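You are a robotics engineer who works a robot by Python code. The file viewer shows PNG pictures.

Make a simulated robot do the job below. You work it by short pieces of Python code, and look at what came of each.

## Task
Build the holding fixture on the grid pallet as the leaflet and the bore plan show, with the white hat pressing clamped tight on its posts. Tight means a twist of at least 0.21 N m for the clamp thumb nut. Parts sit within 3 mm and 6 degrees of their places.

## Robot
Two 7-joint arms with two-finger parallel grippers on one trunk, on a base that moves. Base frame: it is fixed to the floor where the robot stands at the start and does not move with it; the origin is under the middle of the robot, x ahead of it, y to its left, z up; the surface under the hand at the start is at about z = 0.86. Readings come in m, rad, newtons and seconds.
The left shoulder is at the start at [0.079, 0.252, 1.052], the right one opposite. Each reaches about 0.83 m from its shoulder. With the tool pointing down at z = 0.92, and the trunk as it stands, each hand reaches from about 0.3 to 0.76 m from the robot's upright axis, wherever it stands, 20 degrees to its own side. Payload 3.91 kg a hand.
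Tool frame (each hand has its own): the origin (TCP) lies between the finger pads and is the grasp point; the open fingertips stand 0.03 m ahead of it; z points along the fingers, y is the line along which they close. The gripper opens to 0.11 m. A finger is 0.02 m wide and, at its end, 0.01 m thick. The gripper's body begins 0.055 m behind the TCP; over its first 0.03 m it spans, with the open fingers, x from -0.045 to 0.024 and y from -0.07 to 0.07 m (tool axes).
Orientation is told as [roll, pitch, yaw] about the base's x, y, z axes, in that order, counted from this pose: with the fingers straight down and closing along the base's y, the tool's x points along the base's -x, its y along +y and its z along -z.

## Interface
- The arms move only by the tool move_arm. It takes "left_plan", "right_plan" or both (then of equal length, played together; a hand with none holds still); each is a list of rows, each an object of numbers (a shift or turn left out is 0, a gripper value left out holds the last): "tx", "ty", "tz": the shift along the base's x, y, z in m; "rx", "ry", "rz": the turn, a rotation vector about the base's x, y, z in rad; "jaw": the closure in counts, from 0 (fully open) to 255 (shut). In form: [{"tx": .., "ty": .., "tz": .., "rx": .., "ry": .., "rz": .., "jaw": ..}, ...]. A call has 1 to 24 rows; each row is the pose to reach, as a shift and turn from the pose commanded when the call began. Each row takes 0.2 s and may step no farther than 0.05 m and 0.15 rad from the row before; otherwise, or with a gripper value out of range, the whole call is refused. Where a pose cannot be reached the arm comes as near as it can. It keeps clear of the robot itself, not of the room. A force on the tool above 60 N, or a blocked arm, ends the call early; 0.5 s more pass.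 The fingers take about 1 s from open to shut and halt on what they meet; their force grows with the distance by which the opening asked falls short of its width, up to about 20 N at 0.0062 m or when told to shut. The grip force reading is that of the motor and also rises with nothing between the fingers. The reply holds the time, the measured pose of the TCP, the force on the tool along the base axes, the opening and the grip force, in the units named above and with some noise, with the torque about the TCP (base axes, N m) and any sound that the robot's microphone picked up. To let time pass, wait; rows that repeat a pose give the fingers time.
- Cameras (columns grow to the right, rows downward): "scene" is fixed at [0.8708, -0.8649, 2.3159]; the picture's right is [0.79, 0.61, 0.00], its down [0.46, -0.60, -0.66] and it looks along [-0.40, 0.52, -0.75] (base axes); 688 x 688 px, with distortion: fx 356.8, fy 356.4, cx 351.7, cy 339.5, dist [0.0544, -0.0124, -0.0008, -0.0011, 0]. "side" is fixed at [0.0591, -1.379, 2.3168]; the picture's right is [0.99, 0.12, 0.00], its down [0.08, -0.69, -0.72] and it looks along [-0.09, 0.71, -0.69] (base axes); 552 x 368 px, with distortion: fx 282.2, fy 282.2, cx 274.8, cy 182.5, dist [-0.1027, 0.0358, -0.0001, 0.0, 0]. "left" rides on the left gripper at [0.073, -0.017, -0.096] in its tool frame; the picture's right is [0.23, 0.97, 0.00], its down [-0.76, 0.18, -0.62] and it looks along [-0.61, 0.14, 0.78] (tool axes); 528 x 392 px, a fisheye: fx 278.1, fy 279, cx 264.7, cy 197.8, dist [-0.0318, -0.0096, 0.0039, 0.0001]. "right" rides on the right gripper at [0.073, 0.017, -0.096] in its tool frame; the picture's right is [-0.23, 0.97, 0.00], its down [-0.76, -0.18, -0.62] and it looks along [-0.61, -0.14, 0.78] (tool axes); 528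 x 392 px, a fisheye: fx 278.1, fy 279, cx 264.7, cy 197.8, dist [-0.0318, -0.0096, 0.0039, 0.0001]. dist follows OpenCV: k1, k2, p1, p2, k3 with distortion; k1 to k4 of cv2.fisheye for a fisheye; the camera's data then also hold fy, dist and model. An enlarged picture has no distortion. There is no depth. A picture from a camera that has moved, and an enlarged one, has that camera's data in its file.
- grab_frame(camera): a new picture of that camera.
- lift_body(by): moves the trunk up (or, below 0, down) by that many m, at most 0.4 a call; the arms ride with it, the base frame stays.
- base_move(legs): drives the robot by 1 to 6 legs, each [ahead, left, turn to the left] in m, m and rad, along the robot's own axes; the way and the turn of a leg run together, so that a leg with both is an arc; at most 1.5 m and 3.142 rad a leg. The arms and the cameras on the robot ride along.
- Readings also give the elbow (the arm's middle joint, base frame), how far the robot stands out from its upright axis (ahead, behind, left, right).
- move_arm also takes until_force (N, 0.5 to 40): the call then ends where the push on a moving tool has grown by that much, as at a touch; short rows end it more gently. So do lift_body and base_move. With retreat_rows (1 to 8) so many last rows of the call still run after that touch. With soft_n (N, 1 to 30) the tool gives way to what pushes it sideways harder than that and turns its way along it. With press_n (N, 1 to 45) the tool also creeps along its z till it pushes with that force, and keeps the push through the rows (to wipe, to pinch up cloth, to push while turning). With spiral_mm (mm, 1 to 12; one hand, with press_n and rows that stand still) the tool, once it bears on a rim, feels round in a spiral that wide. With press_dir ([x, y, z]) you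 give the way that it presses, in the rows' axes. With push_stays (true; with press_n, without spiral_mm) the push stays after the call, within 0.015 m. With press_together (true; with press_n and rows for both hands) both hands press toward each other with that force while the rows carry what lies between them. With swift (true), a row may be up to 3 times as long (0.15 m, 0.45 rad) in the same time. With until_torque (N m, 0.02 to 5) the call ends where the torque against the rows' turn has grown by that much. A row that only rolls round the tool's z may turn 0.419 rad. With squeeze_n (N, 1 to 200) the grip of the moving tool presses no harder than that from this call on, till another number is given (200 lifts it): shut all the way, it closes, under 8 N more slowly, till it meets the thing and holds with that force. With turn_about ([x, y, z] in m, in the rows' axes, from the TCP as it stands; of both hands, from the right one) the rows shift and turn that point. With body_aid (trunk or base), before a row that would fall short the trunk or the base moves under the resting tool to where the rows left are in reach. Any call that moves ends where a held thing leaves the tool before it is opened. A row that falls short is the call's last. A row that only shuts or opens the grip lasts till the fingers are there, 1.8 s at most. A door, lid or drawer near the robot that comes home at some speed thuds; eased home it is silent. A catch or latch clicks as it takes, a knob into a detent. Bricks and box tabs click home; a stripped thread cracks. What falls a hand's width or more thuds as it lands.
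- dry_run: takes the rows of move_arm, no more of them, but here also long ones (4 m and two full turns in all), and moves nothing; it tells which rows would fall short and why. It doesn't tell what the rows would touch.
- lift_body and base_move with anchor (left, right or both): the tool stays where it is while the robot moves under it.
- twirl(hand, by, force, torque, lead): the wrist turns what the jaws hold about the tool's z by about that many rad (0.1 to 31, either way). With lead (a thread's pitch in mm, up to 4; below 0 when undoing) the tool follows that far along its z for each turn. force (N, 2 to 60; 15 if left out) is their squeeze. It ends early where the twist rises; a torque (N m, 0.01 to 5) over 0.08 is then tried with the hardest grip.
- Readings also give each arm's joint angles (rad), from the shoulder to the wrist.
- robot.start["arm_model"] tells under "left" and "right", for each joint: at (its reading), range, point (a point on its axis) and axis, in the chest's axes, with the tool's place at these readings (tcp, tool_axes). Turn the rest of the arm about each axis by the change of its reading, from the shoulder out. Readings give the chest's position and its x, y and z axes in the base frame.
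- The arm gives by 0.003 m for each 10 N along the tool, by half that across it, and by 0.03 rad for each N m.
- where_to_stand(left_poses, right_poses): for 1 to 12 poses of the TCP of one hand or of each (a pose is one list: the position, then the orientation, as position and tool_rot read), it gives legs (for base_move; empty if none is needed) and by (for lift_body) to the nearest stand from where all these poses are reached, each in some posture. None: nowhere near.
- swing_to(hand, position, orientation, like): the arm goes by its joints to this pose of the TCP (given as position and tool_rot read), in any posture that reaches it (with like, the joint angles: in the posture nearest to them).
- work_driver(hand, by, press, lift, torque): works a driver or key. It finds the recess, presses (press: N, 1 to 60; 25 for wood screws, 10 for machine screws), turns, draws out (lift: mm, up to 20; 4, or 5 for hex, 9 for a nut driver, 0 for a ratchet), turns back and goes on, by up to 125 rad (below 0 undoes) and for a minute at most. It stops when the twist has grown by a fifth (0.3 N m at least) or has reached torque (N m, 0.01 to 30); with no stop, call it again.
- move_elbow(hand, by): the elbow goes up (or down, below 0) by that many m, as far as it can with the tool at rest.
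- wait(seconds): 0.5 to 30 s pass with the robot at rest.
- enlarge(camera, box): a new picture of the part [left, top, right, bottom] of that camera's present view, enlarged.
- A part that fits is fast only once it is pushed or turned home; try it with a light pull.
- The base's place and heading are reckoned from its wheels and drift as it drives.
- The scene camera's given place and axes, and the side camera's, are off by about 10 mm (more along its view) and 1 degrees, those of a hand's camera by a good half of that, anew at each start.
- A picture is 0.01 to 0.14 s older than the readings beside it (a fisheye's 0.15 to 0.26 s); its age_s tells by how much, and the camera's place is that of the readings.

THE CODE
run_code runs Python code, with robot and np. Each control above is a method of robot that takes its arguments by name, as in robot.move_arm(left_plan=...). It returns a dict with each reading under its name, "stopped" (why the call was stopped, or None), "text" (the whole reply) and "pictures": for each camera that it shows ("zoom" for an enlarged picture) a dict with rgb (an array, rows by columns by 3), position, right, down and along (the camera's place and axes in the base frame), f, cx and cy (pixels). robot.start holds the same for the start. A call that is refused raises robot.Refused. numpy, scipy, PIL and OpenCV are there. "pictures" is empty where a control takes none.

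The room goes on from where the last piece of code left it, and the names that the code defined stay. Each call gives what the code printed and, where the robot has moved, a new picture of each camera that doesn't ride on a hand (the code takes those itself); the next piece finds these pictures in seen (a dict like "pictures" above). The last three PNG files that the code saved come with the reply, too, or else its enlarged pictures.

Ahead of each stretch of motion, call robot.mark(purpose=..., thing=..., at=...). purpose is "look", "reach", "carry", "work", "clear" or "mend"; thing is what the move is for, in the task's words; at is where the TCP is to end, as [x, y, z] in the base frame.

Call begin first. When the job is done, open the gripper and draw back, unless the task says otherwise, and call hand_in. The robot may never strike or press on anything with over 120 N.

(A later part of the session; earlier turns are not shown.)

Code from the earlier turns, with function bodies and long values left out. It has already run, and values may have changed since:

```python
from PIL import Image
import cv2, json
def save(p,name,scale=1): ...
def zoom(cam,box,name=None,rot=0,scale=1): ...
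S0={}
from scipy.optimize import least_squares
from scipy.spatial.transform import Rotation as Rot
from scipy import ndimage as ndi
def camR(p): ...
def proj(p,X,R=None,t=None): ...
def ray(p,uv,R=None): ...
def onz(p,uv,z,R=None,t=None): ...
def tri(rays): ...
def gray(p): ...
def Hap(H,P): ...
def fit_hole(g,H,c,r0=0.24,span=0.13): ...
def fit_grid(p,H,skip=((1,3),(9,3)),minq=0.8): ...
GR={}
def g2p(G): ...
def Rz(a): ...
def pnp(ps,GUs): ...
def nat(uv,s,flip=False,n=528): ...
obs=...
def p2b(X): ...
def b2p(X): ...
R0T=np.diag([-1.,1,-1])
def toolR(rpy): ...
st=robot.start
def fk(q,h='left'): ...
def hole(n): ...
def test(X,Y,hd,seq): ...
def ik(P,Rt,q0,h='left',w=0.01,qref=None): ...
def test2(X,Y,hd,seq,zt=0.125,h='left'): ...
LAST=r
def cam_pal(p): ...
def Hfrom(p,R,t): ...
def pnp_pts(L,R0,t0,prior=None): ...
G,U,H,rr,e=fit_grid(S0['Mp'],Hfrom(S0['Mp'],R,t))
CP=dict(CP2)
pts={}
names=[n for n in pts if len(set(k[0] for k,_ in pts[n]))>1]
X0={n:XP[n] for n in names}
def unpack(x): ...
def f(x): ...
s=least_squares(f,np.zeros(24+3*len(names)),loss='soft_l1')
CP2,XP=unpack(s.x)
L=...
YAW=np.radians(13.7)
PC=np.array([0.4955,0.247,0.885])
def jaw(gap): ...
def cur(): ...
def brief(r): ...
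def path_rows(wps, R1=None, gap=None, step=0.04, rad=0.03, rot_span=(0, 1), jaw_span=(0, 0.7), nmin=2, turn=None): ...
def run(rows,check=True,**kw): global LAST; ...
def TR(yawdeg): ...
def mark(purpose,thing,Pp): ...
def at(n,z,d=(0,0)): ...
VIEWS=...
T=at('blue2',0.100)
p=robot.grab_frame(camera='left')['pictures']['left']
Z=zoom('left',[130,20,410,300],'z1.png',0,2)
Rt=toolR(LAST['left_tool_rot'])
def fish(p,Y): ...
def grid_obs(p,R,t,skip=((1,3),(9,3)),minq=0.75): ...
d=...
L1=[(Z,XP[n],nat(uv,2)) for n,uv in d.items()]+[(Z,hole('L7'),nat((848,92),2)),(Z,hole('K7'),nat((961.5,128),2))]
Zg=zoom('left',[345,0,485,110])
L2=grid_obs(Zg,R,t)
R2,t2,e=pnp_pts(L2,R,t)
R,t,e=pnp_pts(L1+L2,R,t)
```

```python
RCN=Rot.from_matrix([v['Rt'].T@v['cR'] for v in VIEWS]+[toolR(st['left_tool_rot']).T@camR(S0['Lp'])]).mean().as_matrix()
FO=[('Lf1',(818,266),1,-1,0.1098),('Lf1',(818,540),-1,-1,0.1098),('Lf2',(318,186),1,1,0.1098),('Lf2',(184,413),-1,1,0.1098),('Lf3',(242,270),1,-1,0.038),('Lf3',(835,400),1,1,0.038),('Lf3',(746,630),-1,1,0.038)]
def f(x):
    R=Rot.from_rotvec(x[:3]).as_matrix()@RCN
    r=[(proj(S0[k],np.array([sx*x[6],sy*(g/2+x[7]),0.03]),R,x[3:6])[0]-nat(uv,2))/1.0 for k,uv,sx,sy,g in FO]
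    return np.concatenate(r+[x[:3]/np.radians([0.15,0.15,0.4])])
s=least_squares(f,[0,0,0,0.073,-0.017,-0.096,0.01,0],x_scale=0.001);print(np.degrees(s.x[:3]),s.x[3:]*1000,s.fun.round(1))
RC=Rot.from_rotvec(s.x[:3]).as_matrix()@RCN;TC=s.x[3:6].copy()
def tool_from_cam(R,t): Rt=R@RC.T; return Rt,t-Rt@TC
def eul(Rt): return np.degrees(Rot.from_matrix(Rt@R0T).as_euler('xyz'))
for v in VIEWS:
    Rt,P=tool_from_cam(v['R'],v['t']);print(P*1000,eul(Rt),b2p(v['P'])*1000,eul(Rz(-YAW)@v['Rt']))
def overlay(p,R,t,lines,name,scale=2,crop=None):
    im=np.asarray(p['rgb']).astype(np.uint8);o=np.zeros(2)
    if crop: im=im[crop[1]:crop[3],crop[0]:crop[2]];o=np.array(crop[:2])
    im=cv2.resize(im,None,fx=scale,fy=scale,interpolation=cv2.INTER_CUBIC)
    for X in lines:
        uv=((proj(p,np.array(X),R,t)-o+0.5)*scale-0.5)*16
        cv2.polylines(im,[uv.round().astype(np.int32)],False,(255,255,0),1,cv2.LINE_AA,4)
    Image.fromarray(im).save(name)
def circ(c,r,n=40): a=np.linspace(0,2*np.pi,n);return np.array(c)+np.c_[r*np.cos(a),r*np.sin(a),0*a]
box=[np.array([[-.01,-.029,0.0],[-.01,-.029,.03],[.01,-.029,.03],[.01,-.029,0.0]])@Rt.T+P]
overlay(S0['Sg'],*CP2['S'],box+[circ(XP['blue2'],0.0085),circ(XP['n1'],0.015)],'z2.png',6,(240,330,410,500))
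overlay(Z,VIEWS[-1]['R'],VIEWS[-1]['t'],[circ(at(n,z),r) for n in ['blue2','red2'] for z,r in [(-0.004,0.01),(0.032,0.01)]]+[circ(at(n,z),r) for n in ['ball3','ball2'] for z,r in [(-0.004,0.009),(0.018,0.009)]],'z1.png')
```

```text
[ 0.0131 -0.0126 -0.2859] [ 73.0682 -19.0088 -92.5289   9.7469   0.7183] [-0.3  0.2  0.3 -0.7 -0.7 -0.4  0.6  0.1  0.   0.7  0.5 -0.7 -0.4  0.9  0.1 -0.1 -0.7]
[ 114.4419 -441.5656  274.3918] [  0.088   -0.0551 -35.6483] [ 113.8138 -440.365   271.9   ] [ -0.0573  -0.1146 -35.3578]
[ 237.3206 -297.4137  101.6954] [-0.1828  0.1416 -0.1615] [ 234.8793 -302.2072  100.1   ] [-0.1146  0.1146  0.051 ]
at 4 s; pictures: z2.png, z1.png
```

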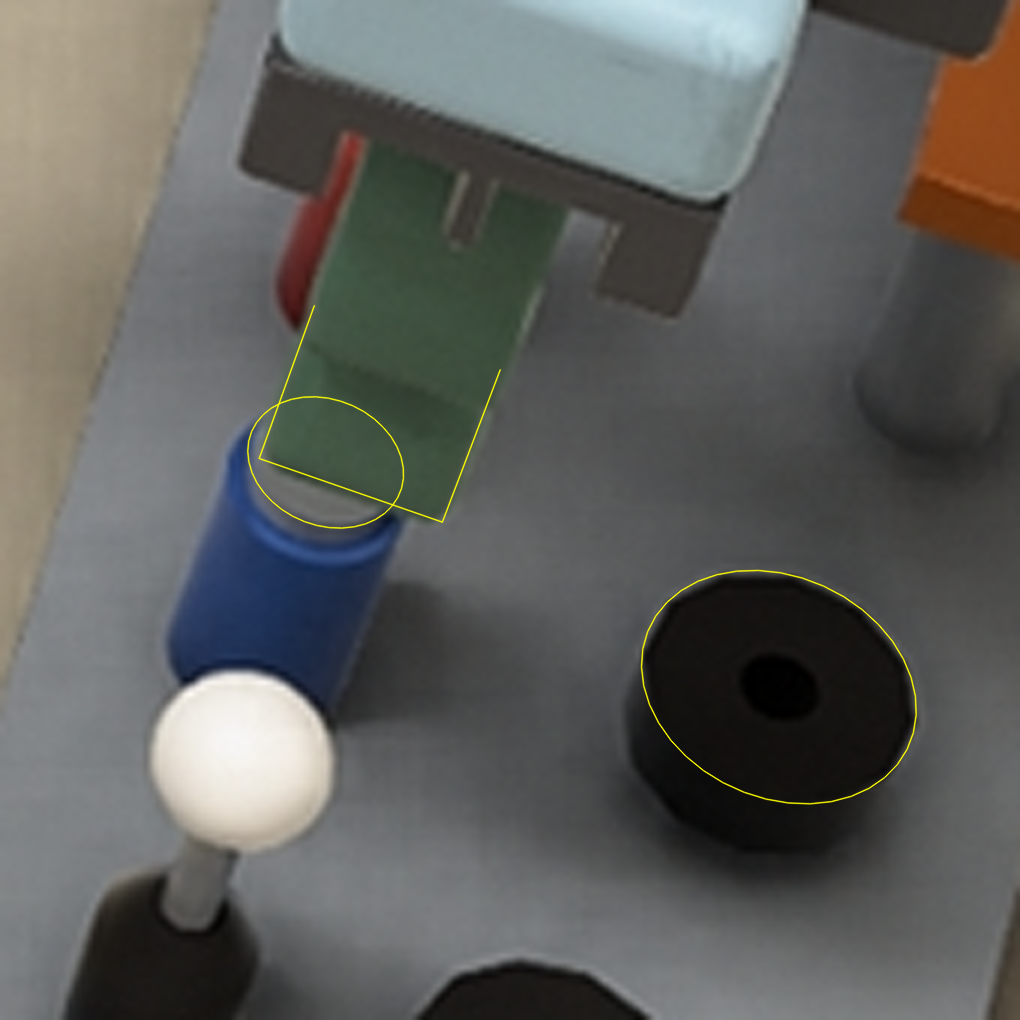

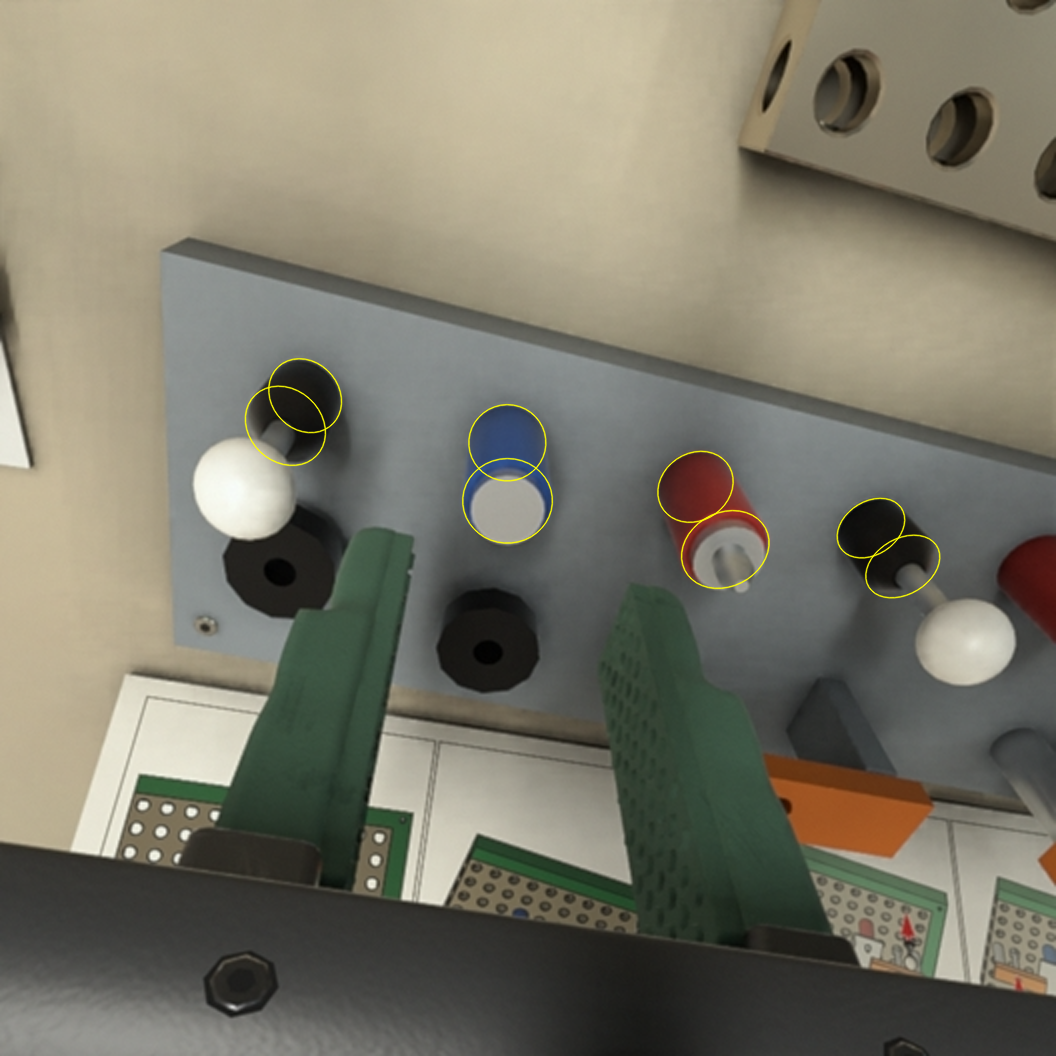

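```python
def outline(f,t,n=48):
    kind,c,r=f;c=np.array(c);a=np.linspace(0,2*np.pi,n,endpoint=False)
    if kind=='c': return c+np.c_[r*np.cos(a),r*np.sin(a),0*a]
    d=t-c;D=np.linalg.norm(d);d=d/D;u=np.cross(d,[0.3,0.9,0.1]);u/=np.linalg.norm(u);v=np.cross(d,u)
    rr=r*np.sqrt(1-(r/D)**2);return c+d*r*r/D+rr*(np.outer(np.cos(a),u)+np.outer(np.sin(a),v))
def grads(p):
    if '_g' not in p:
        I=np.sqrt(np.asarray(p['rgb']).astype(float)+4)*20
        gx=ndi.gaussian_filter(I,(0.7,0.7,0),order=(0,1,0));gy=ndi.gaussian_filter(I,(0.7,0.7,0),order=(1,0,0))
        p['_g']=[(gx*gx).mean(2),(gx*gy).mean(2),(gy*gy).mean(2)]
    return p['_g']
def dgrad(p,uv,nn):
    A=[ndi.map_coordinates(g,[uv[...,1],uv[...,0]],order=1) for g in grads(p)]
    return np.sqrt(np.maximum(0,A[0]*nn[...,0]**2+2*A[1]*nn[...,0]*nn[...,1]+A[2]*nn[...,1]**2))
def match(p,f,R,t,rng=0.004):
    Yc=(np.array(f[1])-t)@R
    if Yc[2]<0.04: return None
    uv=proj(p,outline(f,t),R,t);h,w=p['rgb'].shape[:2]
    if uv.min()<3 or uv[:,0].max()>w-4 or uv[:,1].max()>h-4: return None
    tg=np.roll(uv,-1,0)-np.roll(uv,1,0);nn=np.c_[tg[:,1],-tg[:,0]];nn/=np.linalg.norm(nn,axis=1)[:,None]
    m=max(2,int(rng*p['f']/Yc[2]));best=np.zeros(2)
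    for stp,k in [(1,m),(0.25,4)]:
        D=np.array(np.meshgrid(np.arange(-k,k+1),np.arange(-k,k+1))).reshape(2,-1).T*stp+best
        g=dgrad(p,uv[None]+D[:,None],nn[None]);sc=np.log(1+g/1.0).mean(1);best=D[sc.argmax()]
    ss=np.arange(-2,2.01,0.125);g=ndi.gaussian_filter1d(dgrad(p,(uv+best)[:,None]+ss[None,:,None]*nn[:,None],nn[:,None]),3,axis=1,mode='nearest')
    k=g.argmax(1);ok=(np.abs(ss[k])<1.3)&(g.max(1)>1.5)
    if ok.sum()>8:
        s=least_squares(lambda x:nn[ok]@x[:2]+x[2]-ss[k][ok],[0,0,0],loss='cauchy',f_scale=0.25);best=best+s.x[:2]
    return proj(p,np.array(f[1]),R,t)[0]+best,ok.mean(),sc.max()
v=VIEWS[-1]
for nm,k,c_,rs in [('blue2','c',XP['blue2'],np.arange(8,9.1,0.1)),('ball3','s',XP['ball3'],np.arange(8.4,9.5,0.1)),('n1','c',XP['n1'],np.arange(3.8,5,0.1)),('L7','c',hole('L7'),np.arange(6,7.2,0.1)),('K7','c',hole('K7'),np.arange(6,7.2,0.1)),('scr','c',XP['scr'],np.arange(2.8,4,0.1))]:
    o=[match(Z,(k,c_,r/1000),v['R'],v['t']) for r in rs];i=int(np.argmax([a[2] for a in o]));print(nm,rs[i],o[i][0]-proj(Z,c_,v['R'],v['t'])[0],o[i][1:])
for nm,key,rs in [('c1','Lt',np.arange(4,6,0.1)),('ha','Mh',np.arange(3.5,5.5,0.1)),('hc','Mh',np.arange(8,10,0.1)),('hs1','Mh',np.arange(3.5,5,0.1)),('sK','Ls',np.arange(2.4,3.6,0.1))]:
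    o=[match(S0[key],('c',XP[nm],r/1000),*CP2[key[0]],rng=0.002) for r in rs];i=int(np.argmax([a[2] for a in o]));print(nm,rs[i],o[i][0]-proj(S0[key],XP[nm],*CP2[key[0]])[0],o[i][1:])
```

```text
blue2 8.1 [0.0659 0.6454] (np.float64(1.0), np.float64(3.513732147846485))
ball3 9.399999999999997 [0.347  0.7794] (np.float64(0.875), np.float64(3.2490644837497213))
n1 4.1 [ 0.1466 -0.0353] (np.float64(1.0), np.float64(3.2104346636079115))
L7 6.299999999999999 [-0.161   0.2057] (np.float64(0.7916666666666666), np.float64(3.034957052811073))
K7 6.199999999999999 [-0.2857  0.1689] (np.float64(1.0), np.float64(3.422431753481849))
scr 2.8 [1.9747 0.6395] (np.float64(0.7708333333333334), np.float64(2.674979015919405))
c1 4.499999999999998 [ 0.229  -0.0434] (np.float64(1.0), np.float64(3.6916327742051824))
ha 4.300000000000001 [-0.2762  0.0983] (np.float64(1.0), np.float64(3.4395912046632877))
hc 8.899999999999997 [-0.0888  0.734 ] (np.float64(0.9791666666666666), np.float64(3.784540979929041))
hs1 3.9000000000000004 [-0.144   0.5837] (np.float64(1.0), np.float64(3.859829997499066))
sK 3.0000000000000004 [-0.587   0.3601] (np.float64(1.0), np.float64(3.062727857216178))
at 4 s; pictures: none, as the robot has not moved
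```

```python
FE={}
for n in ['blue1','blue2','red1','red2']: FE[n]=('c',at(n,0.036),0.008)
for n in ['ball1','ball2','ball3']: FE[n]=('s',at(n,0.0525),0.0095)
for n in ['n1','n2']: FE[n]=('c',XP[n],0.0041)
for n in ['c1','c2']: FE[n]=('c',XP[n],0.0045)
for n,r_ in [('ha',4.3),('hb',4.3),('hc',9),('hs1',4),('hs2',4)]: FE[n]=('c',XP[n],r_/1000)
for a in 'ABCDEFGHJKL':
    for j in range(1,8):
        if a+str(j) not in ('B4','K4'): FE[a+str(j)]=('c',hole(a+str(j)),0.00655)
def solve_cam(ZS,R0,t0,verbose=True):
    R,t=R0,t0
    for it,rng in enumerate((0.005,0.001)):
        L=[];N=[]
        for p in ZS:
            for n,f_ in FE.items():
                o=match(p,f_,R,t,rng)
                if o is not None and o[1]>0.7: L.append((p,f_[1],o[0]));N.append(n)
        def f(x):
            Rr=Rot.from_rotvec(x[:3]).as_matrix()@R0
            return np.concatenate([(proj(p,X,Rr,t0+x[3:])-uv).ravel()/p['f']*((X-t0)@R0)[2]/0.0002 for p,X,uv in L]+[np.tile(x[:3],4)/0.003])
        s=least_squares(f,np.zeros(6),loss='soft_l1',x_scale=0.001);s=least_squares(f,s.x,loss='cauchy',x_scale=0.001)
        R=Rot.from_rotvec(s.x[:3]).as_matrix()@R0;t=t0+s.x[3:]
    e=np.linalg.norm(s.fun[:-12].reshape(-1,2),axis=1)*0.2
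    if verbose: print('   fit n',len(L),'med mm %.2f'%np.median(e),'bad',[(n,round(float(a),1)) for n,a in zip(N,e) if a>0.7][:8])
    return R,t
VIS={}
def locate(boxes=([130,0,410,280],),extra=()):
    Rt0=Rz(-YAW)@toolR(LAST['left_tool_rot']);P0=b2p(LAST['left_position'])
    ZS=[zoom('left',b) for b in list(boxes)+list(extra)]
    Rt1=Rz(-YAW)@camR(ZS[0])@RCN.T;P1=b2p(ZS[0]['position'])-Rt1@np.array([0.073,-0.017,-0.096])
    Rt0=Rot.from_matrix([Rt0,Rt1]).mean().as_matrix();Pm=(P0+P1)/2
    R,t=solve_cam(ZS,Rt0@RC,Pm+Rt0@TC)
    Rt,P=tool_from_cam(R,t)
    VIS.update(R=R,t=t,Rt=Rt,P=P,Z=ZS,last=LAST)
    VIEWS.append(dict(P=np.array(LAST['left_position']),Rt=toolR(LAST['left_tool_rot']),R=R,t=t,cp=ZS[0]['position'],cR=camR(ZS[0]),q=LAST['left_joint angles']))
    print('   vision TCP',(P*1000).round(2),'rot',eul(Rt).round(2),' minus reading',((P-P0)*1000).round(1),((P-P1)*1000).round(1),(eul(Rt)-eul(Rt0)).round(2))
    return P
def cur():
    if VIS.get('last') is LAST: return p2b(VIS['P']),Rz(YAW)@VIS['Rt']
    return np.array(LAST['left_position']),toolR(LAST['left_tool_rot'])
# re-anchor the pallet frame on the calibrated camera
YAW=np.radians(13.9)
PAL=np.mean([v['P']-Rz(YAW)@tool_from_cam(v['R'],v['t'])[1] for v in VIEWS],0)
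import time;t0=time.time()
locate();locate(extra=[[345,0,485,110]]);print(time.time()-t0)
r=run(path_rows([p2b(at('blue2',0.035))],TR(0),step=0.025))
locate();save(VIS['Z'][0],'z1.png',2)
```

```text
fit n 9 med mm 0.08 bad []
   vision TCP [ 237.05 -297.56  101.83] rot [-0.1   0.04 -0.18]  minus reading [ 0.4  3.1 -0.3] [0.4 4.  0.7] [ 0.03 -0.02 -0.07]
   fit n 15 med mm 0.07 bad []
   vision TCP [ 237.   -297.54  101.88] rot [-0.13  0.04 -0.18]  minus reading [ 0.3  3.1 -0.3] [0.4 4.  0.8] [ 0.01 -0.02 -0.08]
2.3824195861816406
t 5.7 P [ 233.8 -301.7   34.8] rot [-0.11  0.11 -0.15] F [-0.2 -0.5  0.5] T [-0.01 -0.01  0.  ] gap 0.038 grip 0.1 q [-0.012, 1.963, 0.473, 1.689, 1.881, -1.391, 0.909] stopped: None
   >> left joints allow a turn about the tool's z of: [3.84, -2.443]
   fit n 5 med mm 0.06 bad []
   vision TCP [ 235.3  -299.47   34.93] rot [-0.04  0.05 -0.14]  minus reading [1.5 2.2 0.1] [1.6 0.4 0.5] [-0.02 -0.    0.01]
at 6 s; pictures: scene, side, z1.png
```

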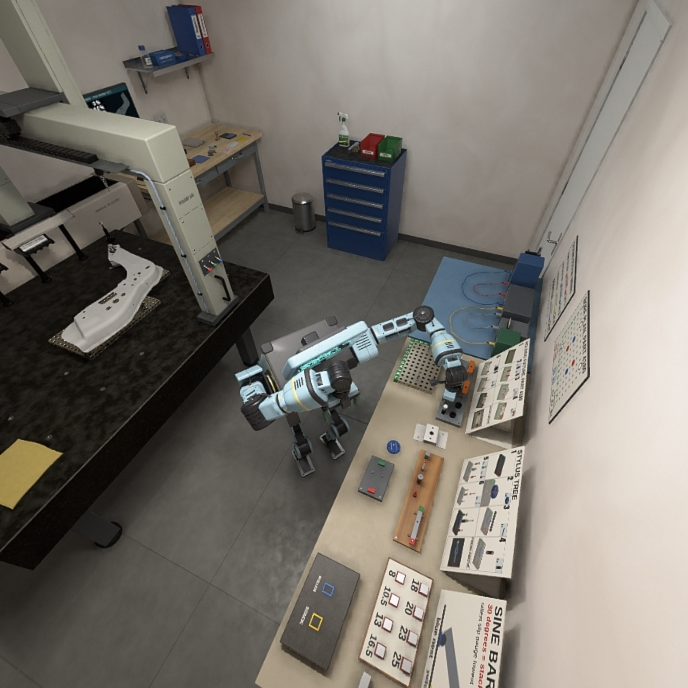

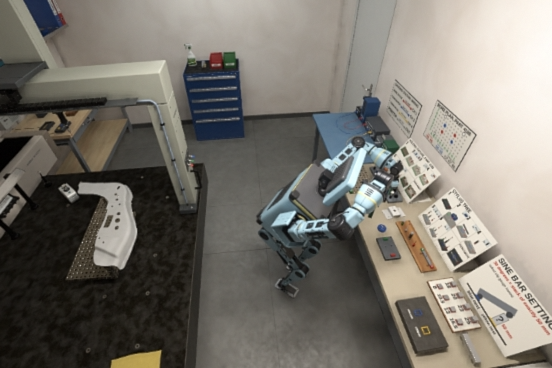

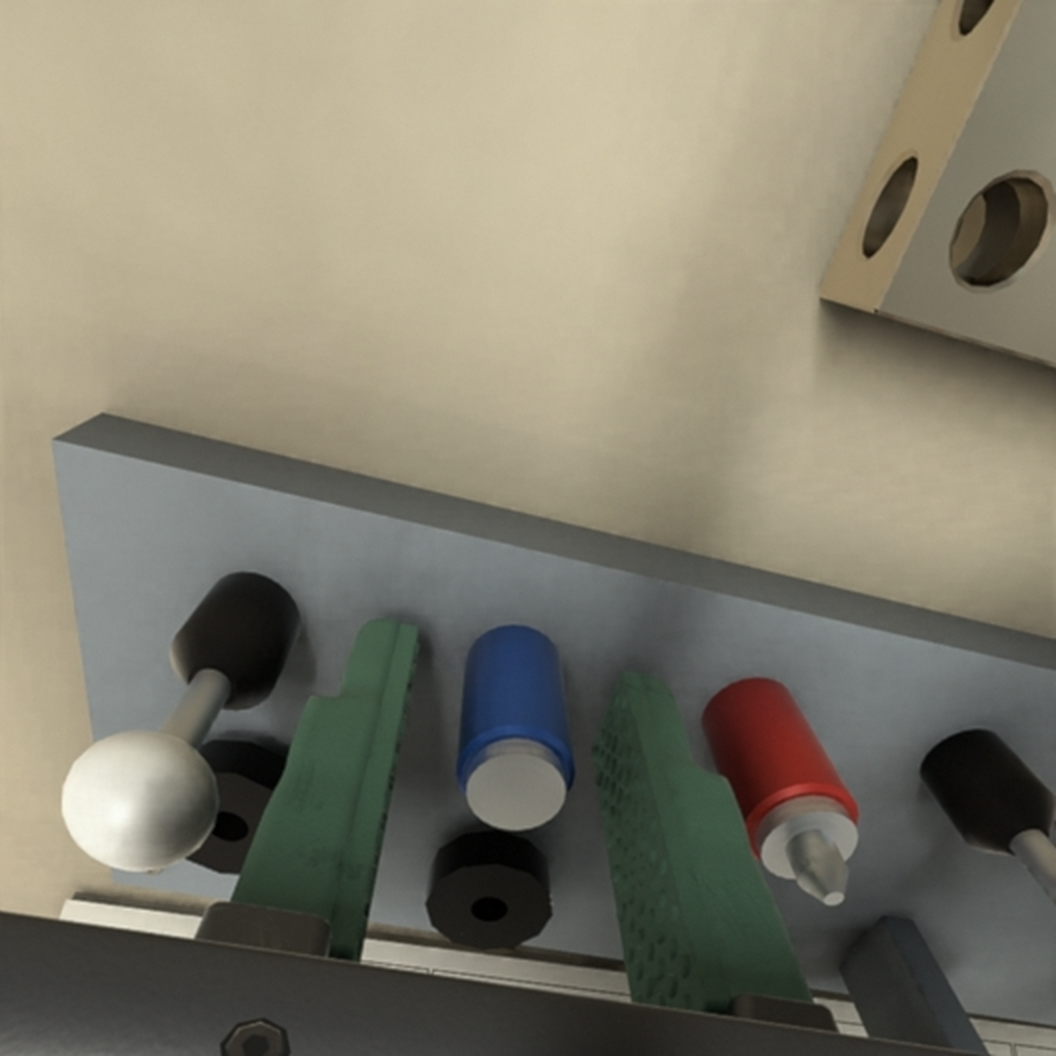

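```python
def row(dp=(0,0,0),rv=(0,0,0),j=None):
    d=dict(zip(['tx','ty','tz','rx','ry','rz'],map(float,np.r_[Rz(YAW)@np.array(dp,float),Rz(YAW)@np.array(rv,float)])))
    if j is not None: d['jaw']=float(j)
    return d
r=run([row(j=255)],check=False)
locate();save(VIS['Z'][0],'z1.png',2)
def inhand(f,z_tool):
    # where a tracked outline lies in the tool frame, at a known depth
    p=VIS['Z'][0];c=VIS['P']+VIS['Rt']@np.array([f[1][0],f[1][1],z_tool])
    o=match(p,(f[0],c,f[2]),VIS['R'],VIS['t'],0.004)
    X=onz(p,o[0],z_tool,RC,TC);print('   in hand',(X*1000).round(2),'q',round(o[1],2));return X
inhand(('c',(0,0),0.008),VIS['P'][2]-0.036)
```

```text
t 6.5 P [ 233.9 -301.8   34.9] rot [-0.11  0.11 -0.15] F [-0.5  0.1  0. ] T [ 0.04  0.   -0.01] gap 0.019 grip 20.1 q [-0.012, 1.963, 0.473, 1.689, 1.881, -1.391, 0.909] stopped: None
   >> left joints allow a turn about the tool's z of: [3.84, -2.443]
   fit n 6 med mm 0.18 bad [('blue2', 0.9)]
   vision TCP [ 235.29 -299.56   34.89] rot [-0.05  0.03 -0.14]  minus reading [ 1.4  2.2 -0.1] [1.6 0.5 0.3] [-0.02 -0.02  0.  ]
   in hand [-0.01 -0.06 -1.11] q 0.92
at 7 s; pictures: scene, side, z1.png
```

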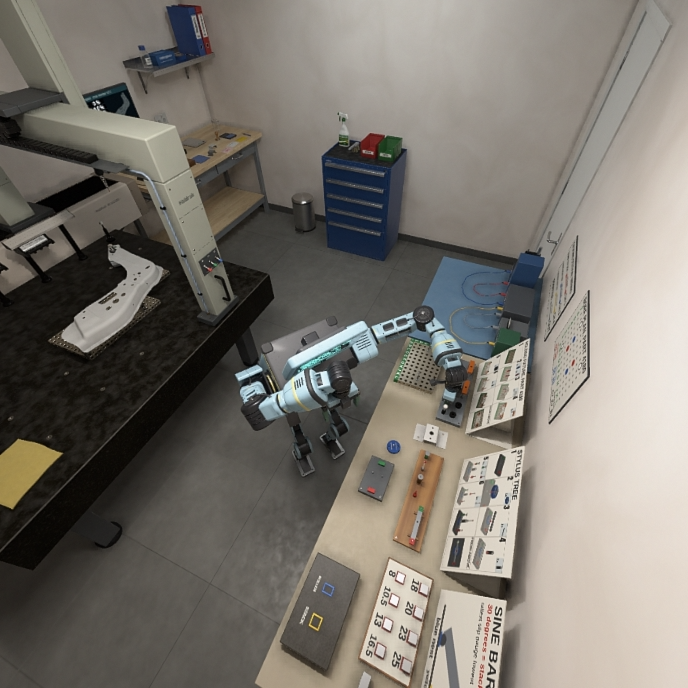

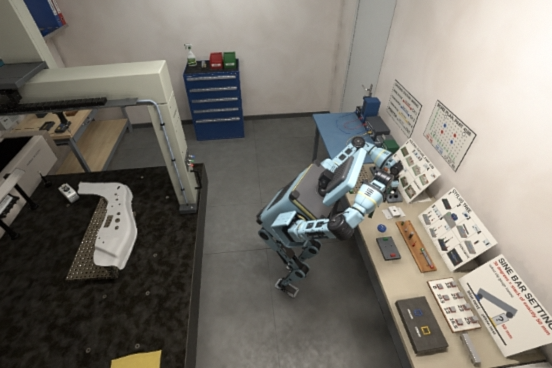

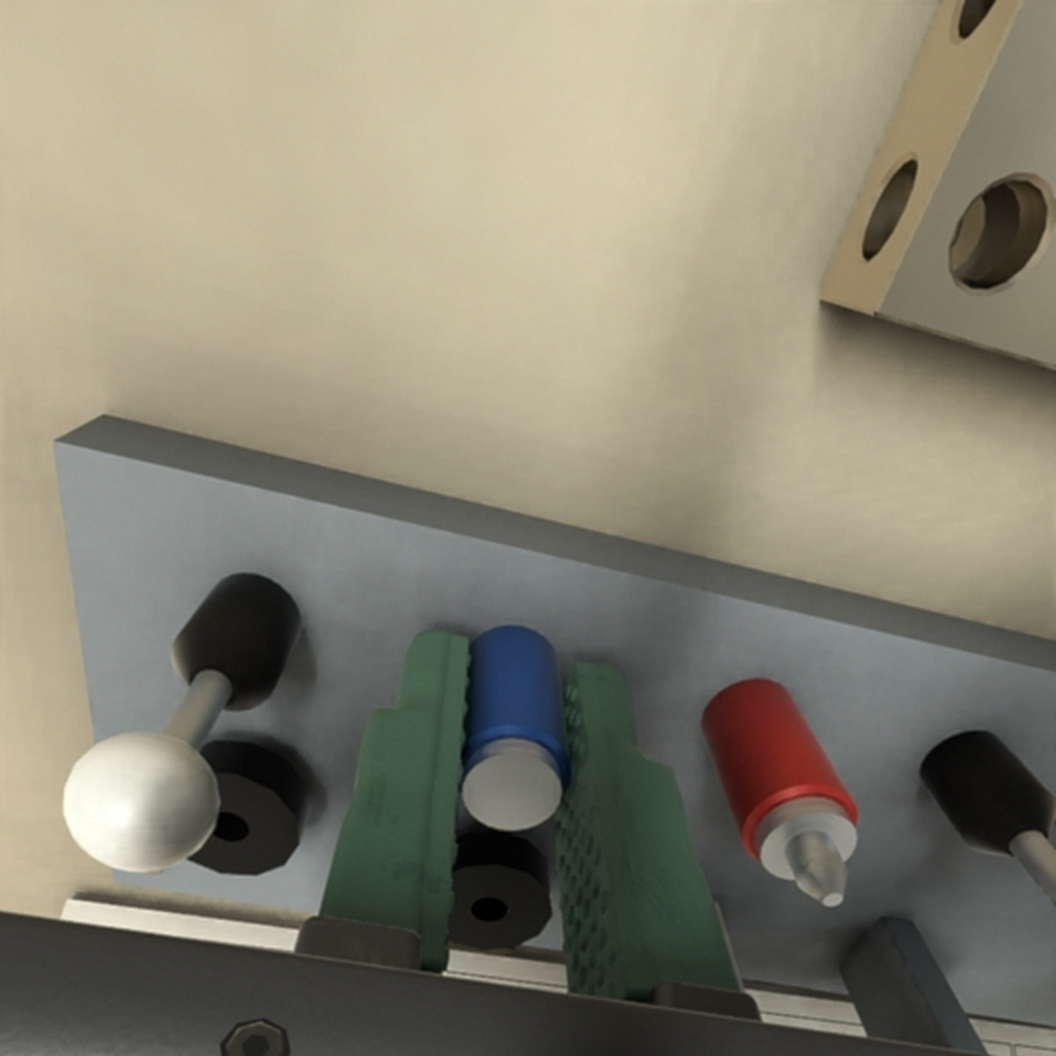

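```python
FE.pop('blue2')
mark('carry','blue post',at('H3',0.039))
P=VIS['P'].copy()
r=run(path_rows([p2b([P[0],P[1],0.13]),p2b(at('H3',0.135)),p2b(at('H3',0.068))],TR(0),rad=0.045))
locate();save(VIS['Z'][0],'z1.png',2)
inhand(('c',(0,0),0.008),-0.0011)
def scene_px(Xp):
    R,t=CP2['S'];Y=(np.array(Xp)-t)@R;x,y=Y[:2]/Y[2];r2=x*x+y*y;k=1+0.0544*r2-0.0124*r2*r2
    return np.array([351.7+356.8*x*k,339.5+356.4*y*k])
def szoom(Xp,half=25,name='z2.png'):
    u=scene_px(Xp);return zoom('scene',[int(u[0]-half),int(u[1]-half),int(u[0]+half),int(u[1]+half)],name,0,1.5)
SZ=szoom(at('H3',0.02))
ZC=zoom('left',[215,110,315,210],'z3.png',0,2)
```

```text
t 9.7 P [  47.8 -176.2   67.3] rot [0.34 0.23 0.31] F [ 0.1 -0.6 -1.1] T [-0.01 -0.01  0.01] gap 0.019 grip 20.0 q [1.426, 2.229, -0.836, 2.337, 1.958, -1.382, 0.855] stopped: None
   >> left joints allow a turn about the tool's z of: [3.84, -2.443]
   fit n 44 med mm 0.10 bad []
   vision TCP [  49.98 -173.54   70.18] rot [0.25 0.17 0.26]  minus reading [2.2 2.7 2.8] [1.2 0.8 3.5] [-0.12 -0.03 -0.04]
   in hand [ 0.08 -0.05 -1.1 ] q 0.88
at 10 s; pictures: scene, side, z1.png, z2.png, z3.png
```

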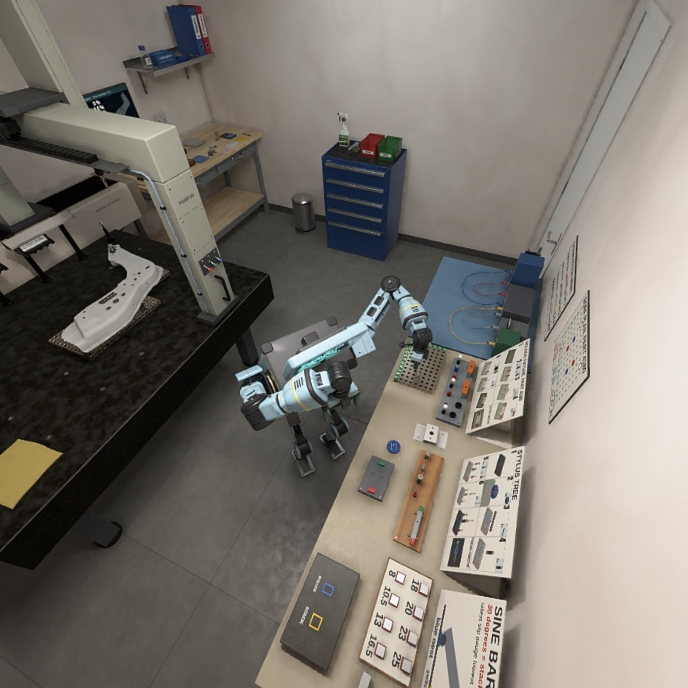

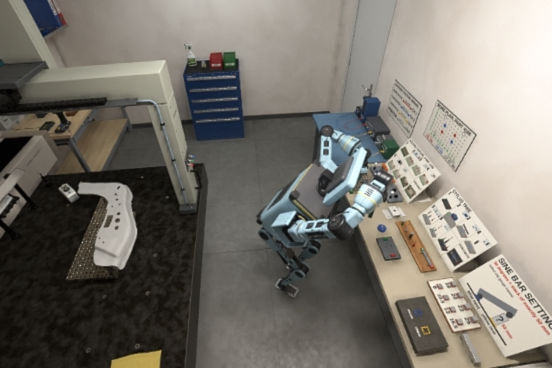

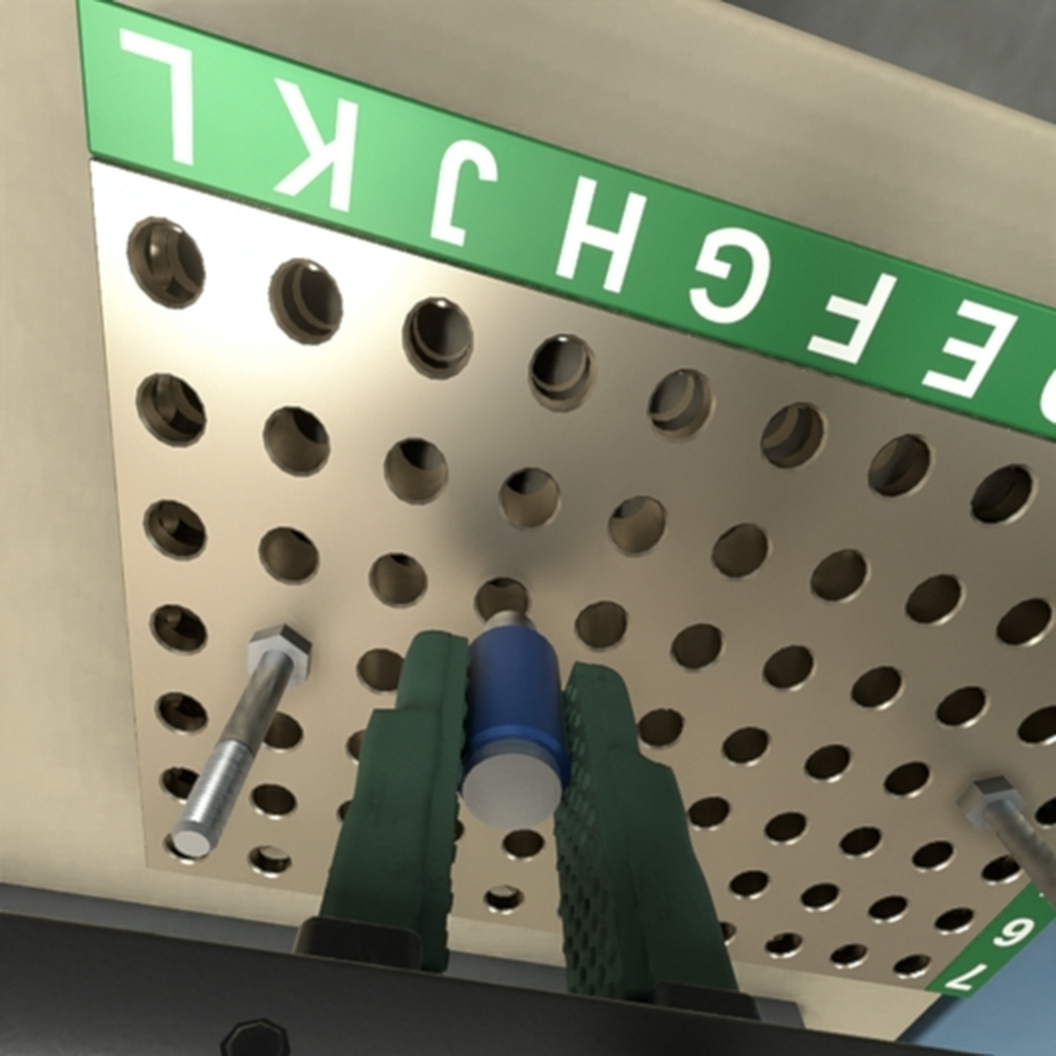

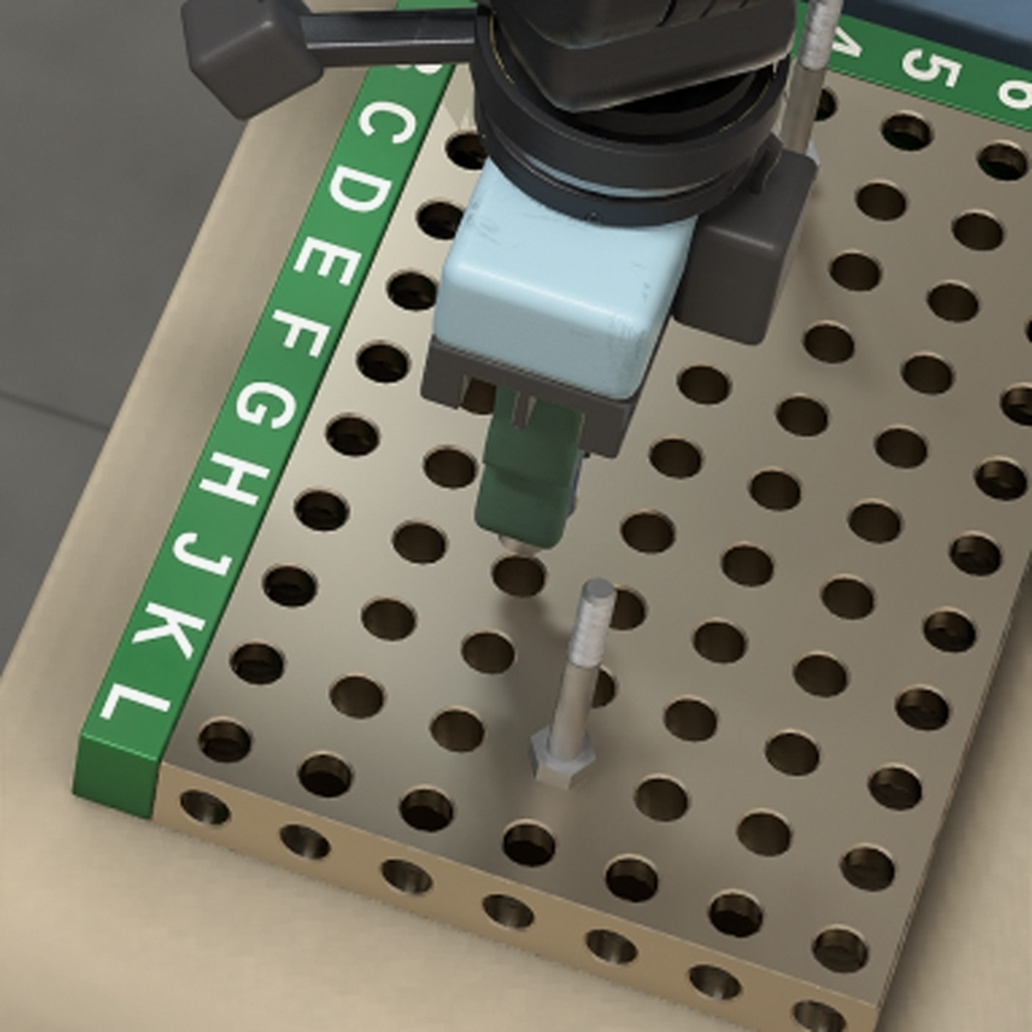

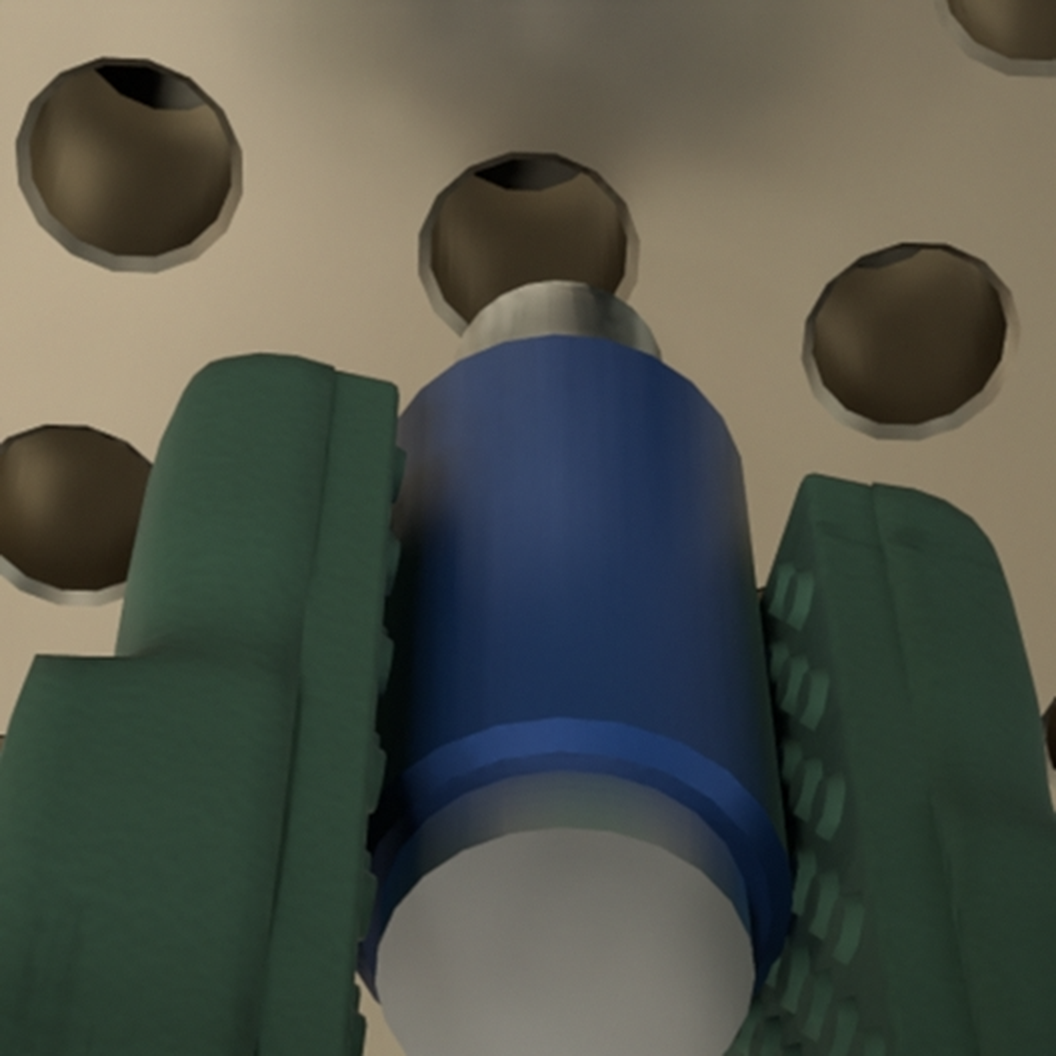

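```python
def down_rows(target_xy,z_align,z_end,yaw=0,step=0.005):
    P=VIS['P'];rv=Rot.from_matrix(Rz(np.radians(yaw))@R0T@VIS['Rt'].T).as_rotvec()
    d=np.array([target_xy[0]-P[0],target_xy[1]-P[1]])
    n=int(np.ceil((P[2]-z_end)/step));rows=[]
    for z in np.linspace(P[2],z_end,n+1)[1:]:
        a=min(1,(P[2]-z)/max(1e-4,P[2]-z_align));rows.append(row([*(d*a),z-P[2]],rv*a))
    return rows
mark('work','blue post',at('H3',0.039))
r=run(down_rows(hole('H3'),0.062,0.033),until_force=14)
locate();save(VIS['Z'][0],'z1.png',2)
inhand(('c',(0,0),0.008),-0.0011)
ZC=zoom('left',[215,110,315,210],'z3.png',0,2)
```

```text
t 12.0 P [  49.1 -178.2   40.4] rot [-0.   -0.23 -0.21] F [ 1.1  1.5 -0.3] T [0.03 0.01 0.03] gap 0.0193 grip 20.1 q [1.408, 2.211, -0.913, 2.363, 1.885, -1.299, 0.867] stopped: stopped in row 8 (left hand): the force on the tool changed by as much as was asked; the commanded pose now lies on the row's line, as far along as the tool got
   >> left joints allow a turn about the tool's z of: [3.84, -2.443]
   >> stopped in row 8 (left hand): the force on the tool changed by as much as was asked; the commanded pose now lies on the row's line, as far along as the tool got
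   fit n 23 med mm 0.17 bad []
   vision TCP [  50.33 -174.96   39.4 ] rot [ 0.05 -0.25 -0.29]  minus reading [ 1.3  3.2 -1. ] [ 2.4  0.5 -0.2] [ 0.02 -0.01 -0.13]
   in hand [-0.1   0.02 -1.1 ] q 0.85
at 12 s; pictures: scene, side, z1.png, z3.png
```

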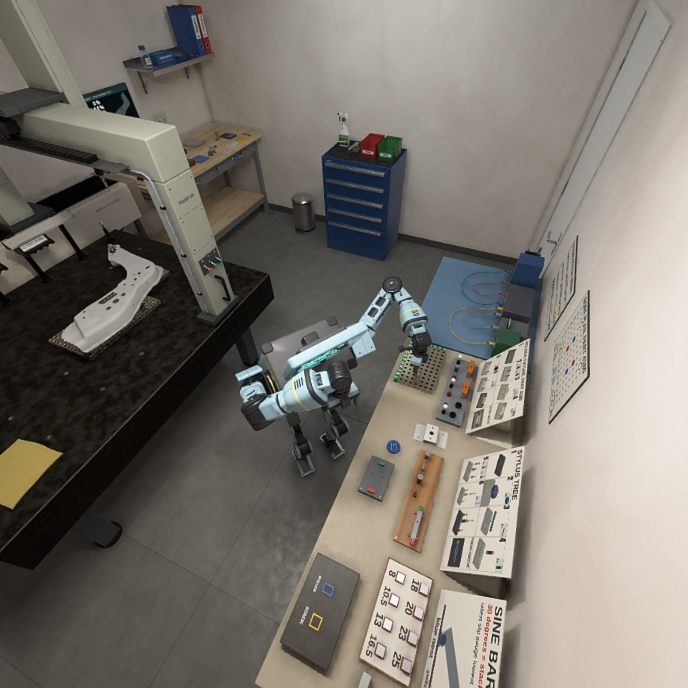

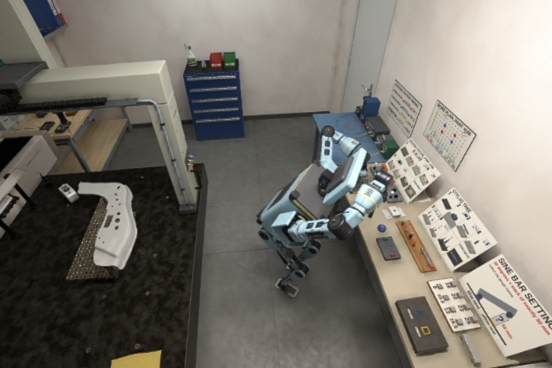

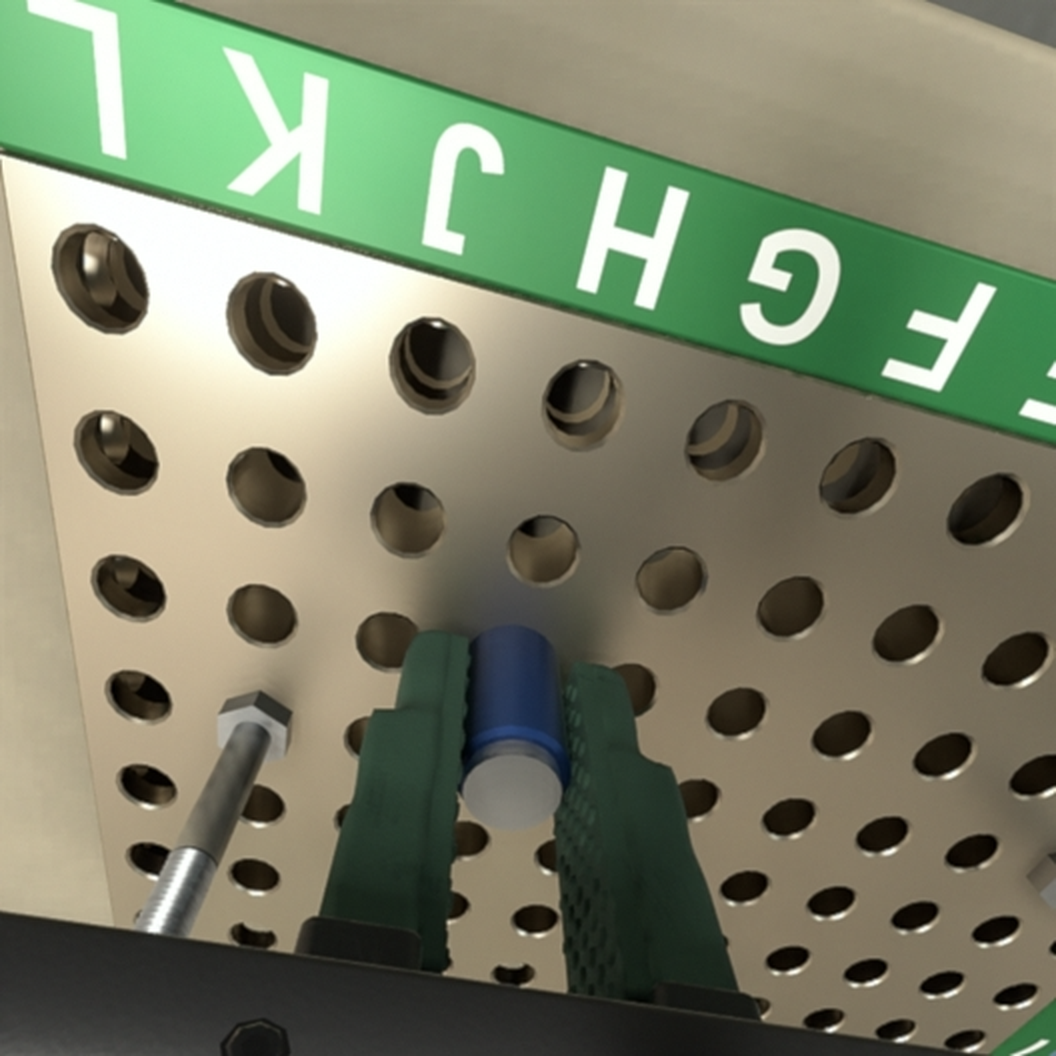

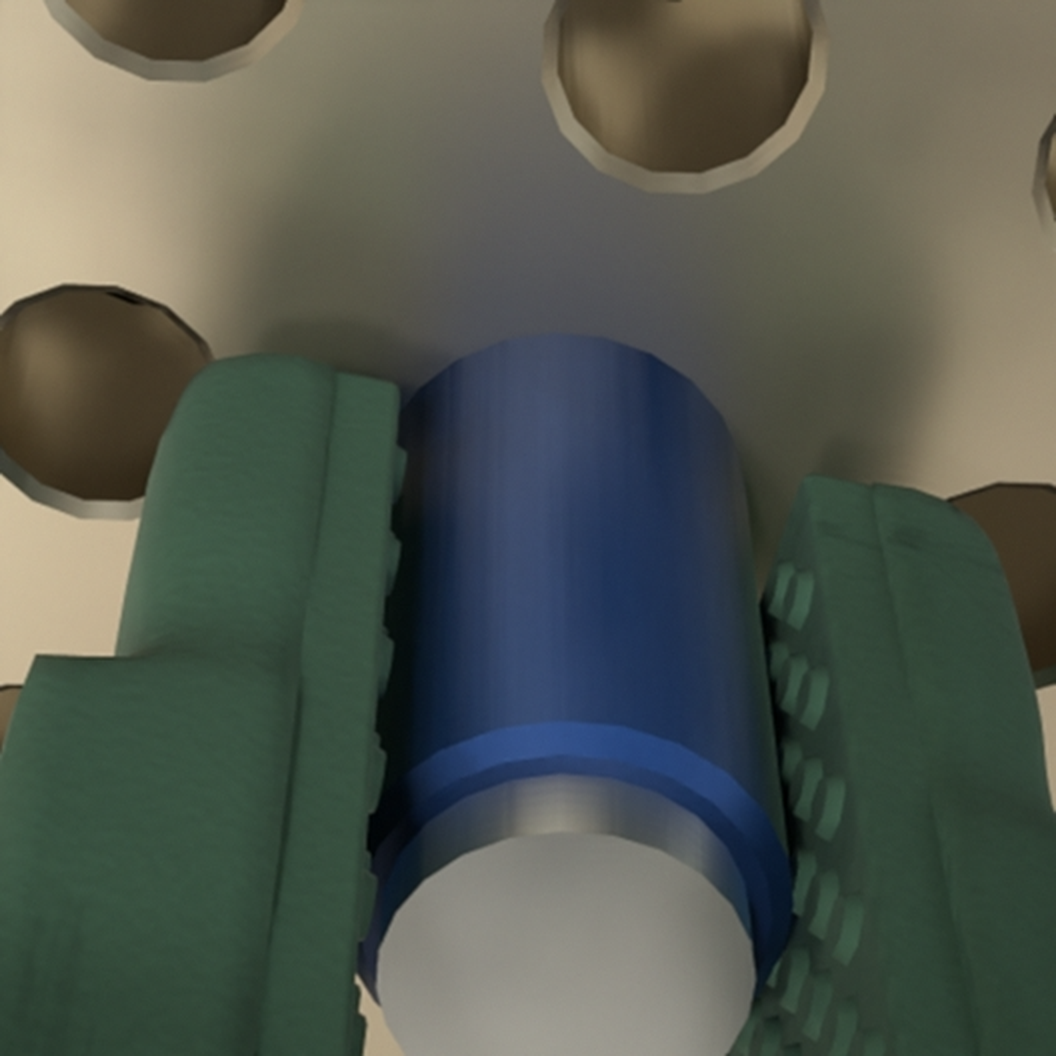

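```python
r=run([row([0,0,0.0012])],check=False)
locate()
inhand(('c',(0,0),0.008),-0.0011)
```

```text
t 12.4 P [  48.9 -178.2   40.8] rot [ 0.   -0.29 -0.21] F [ 2.1  1.7 -1.1] T [ 0.06 -0.06 -0.03] gap 0.0193 grip 20.4 q [1.41, 2.215, -0.911, 2.365, 1.887, -1.299, 0.869] stopped: None
   >> left joints allow a turn about the tool's z of: [3.84, -2.443]
   fit n 19 med mm 0.16 bad []
   vision TCP [  50.14 -174.97   39.4 ] rot [ 0.07 -0.33 -0.28]  minus reading [ 1.3  3.3 -1.4] [ 2.5  0.5 -0.7] [ 0.03 -0.03 -0.13]
   in hand [-0.08  0.04 -1.1 ] q 0.85
at 12 s; pictures: scene, side, 190_zoom.png
```

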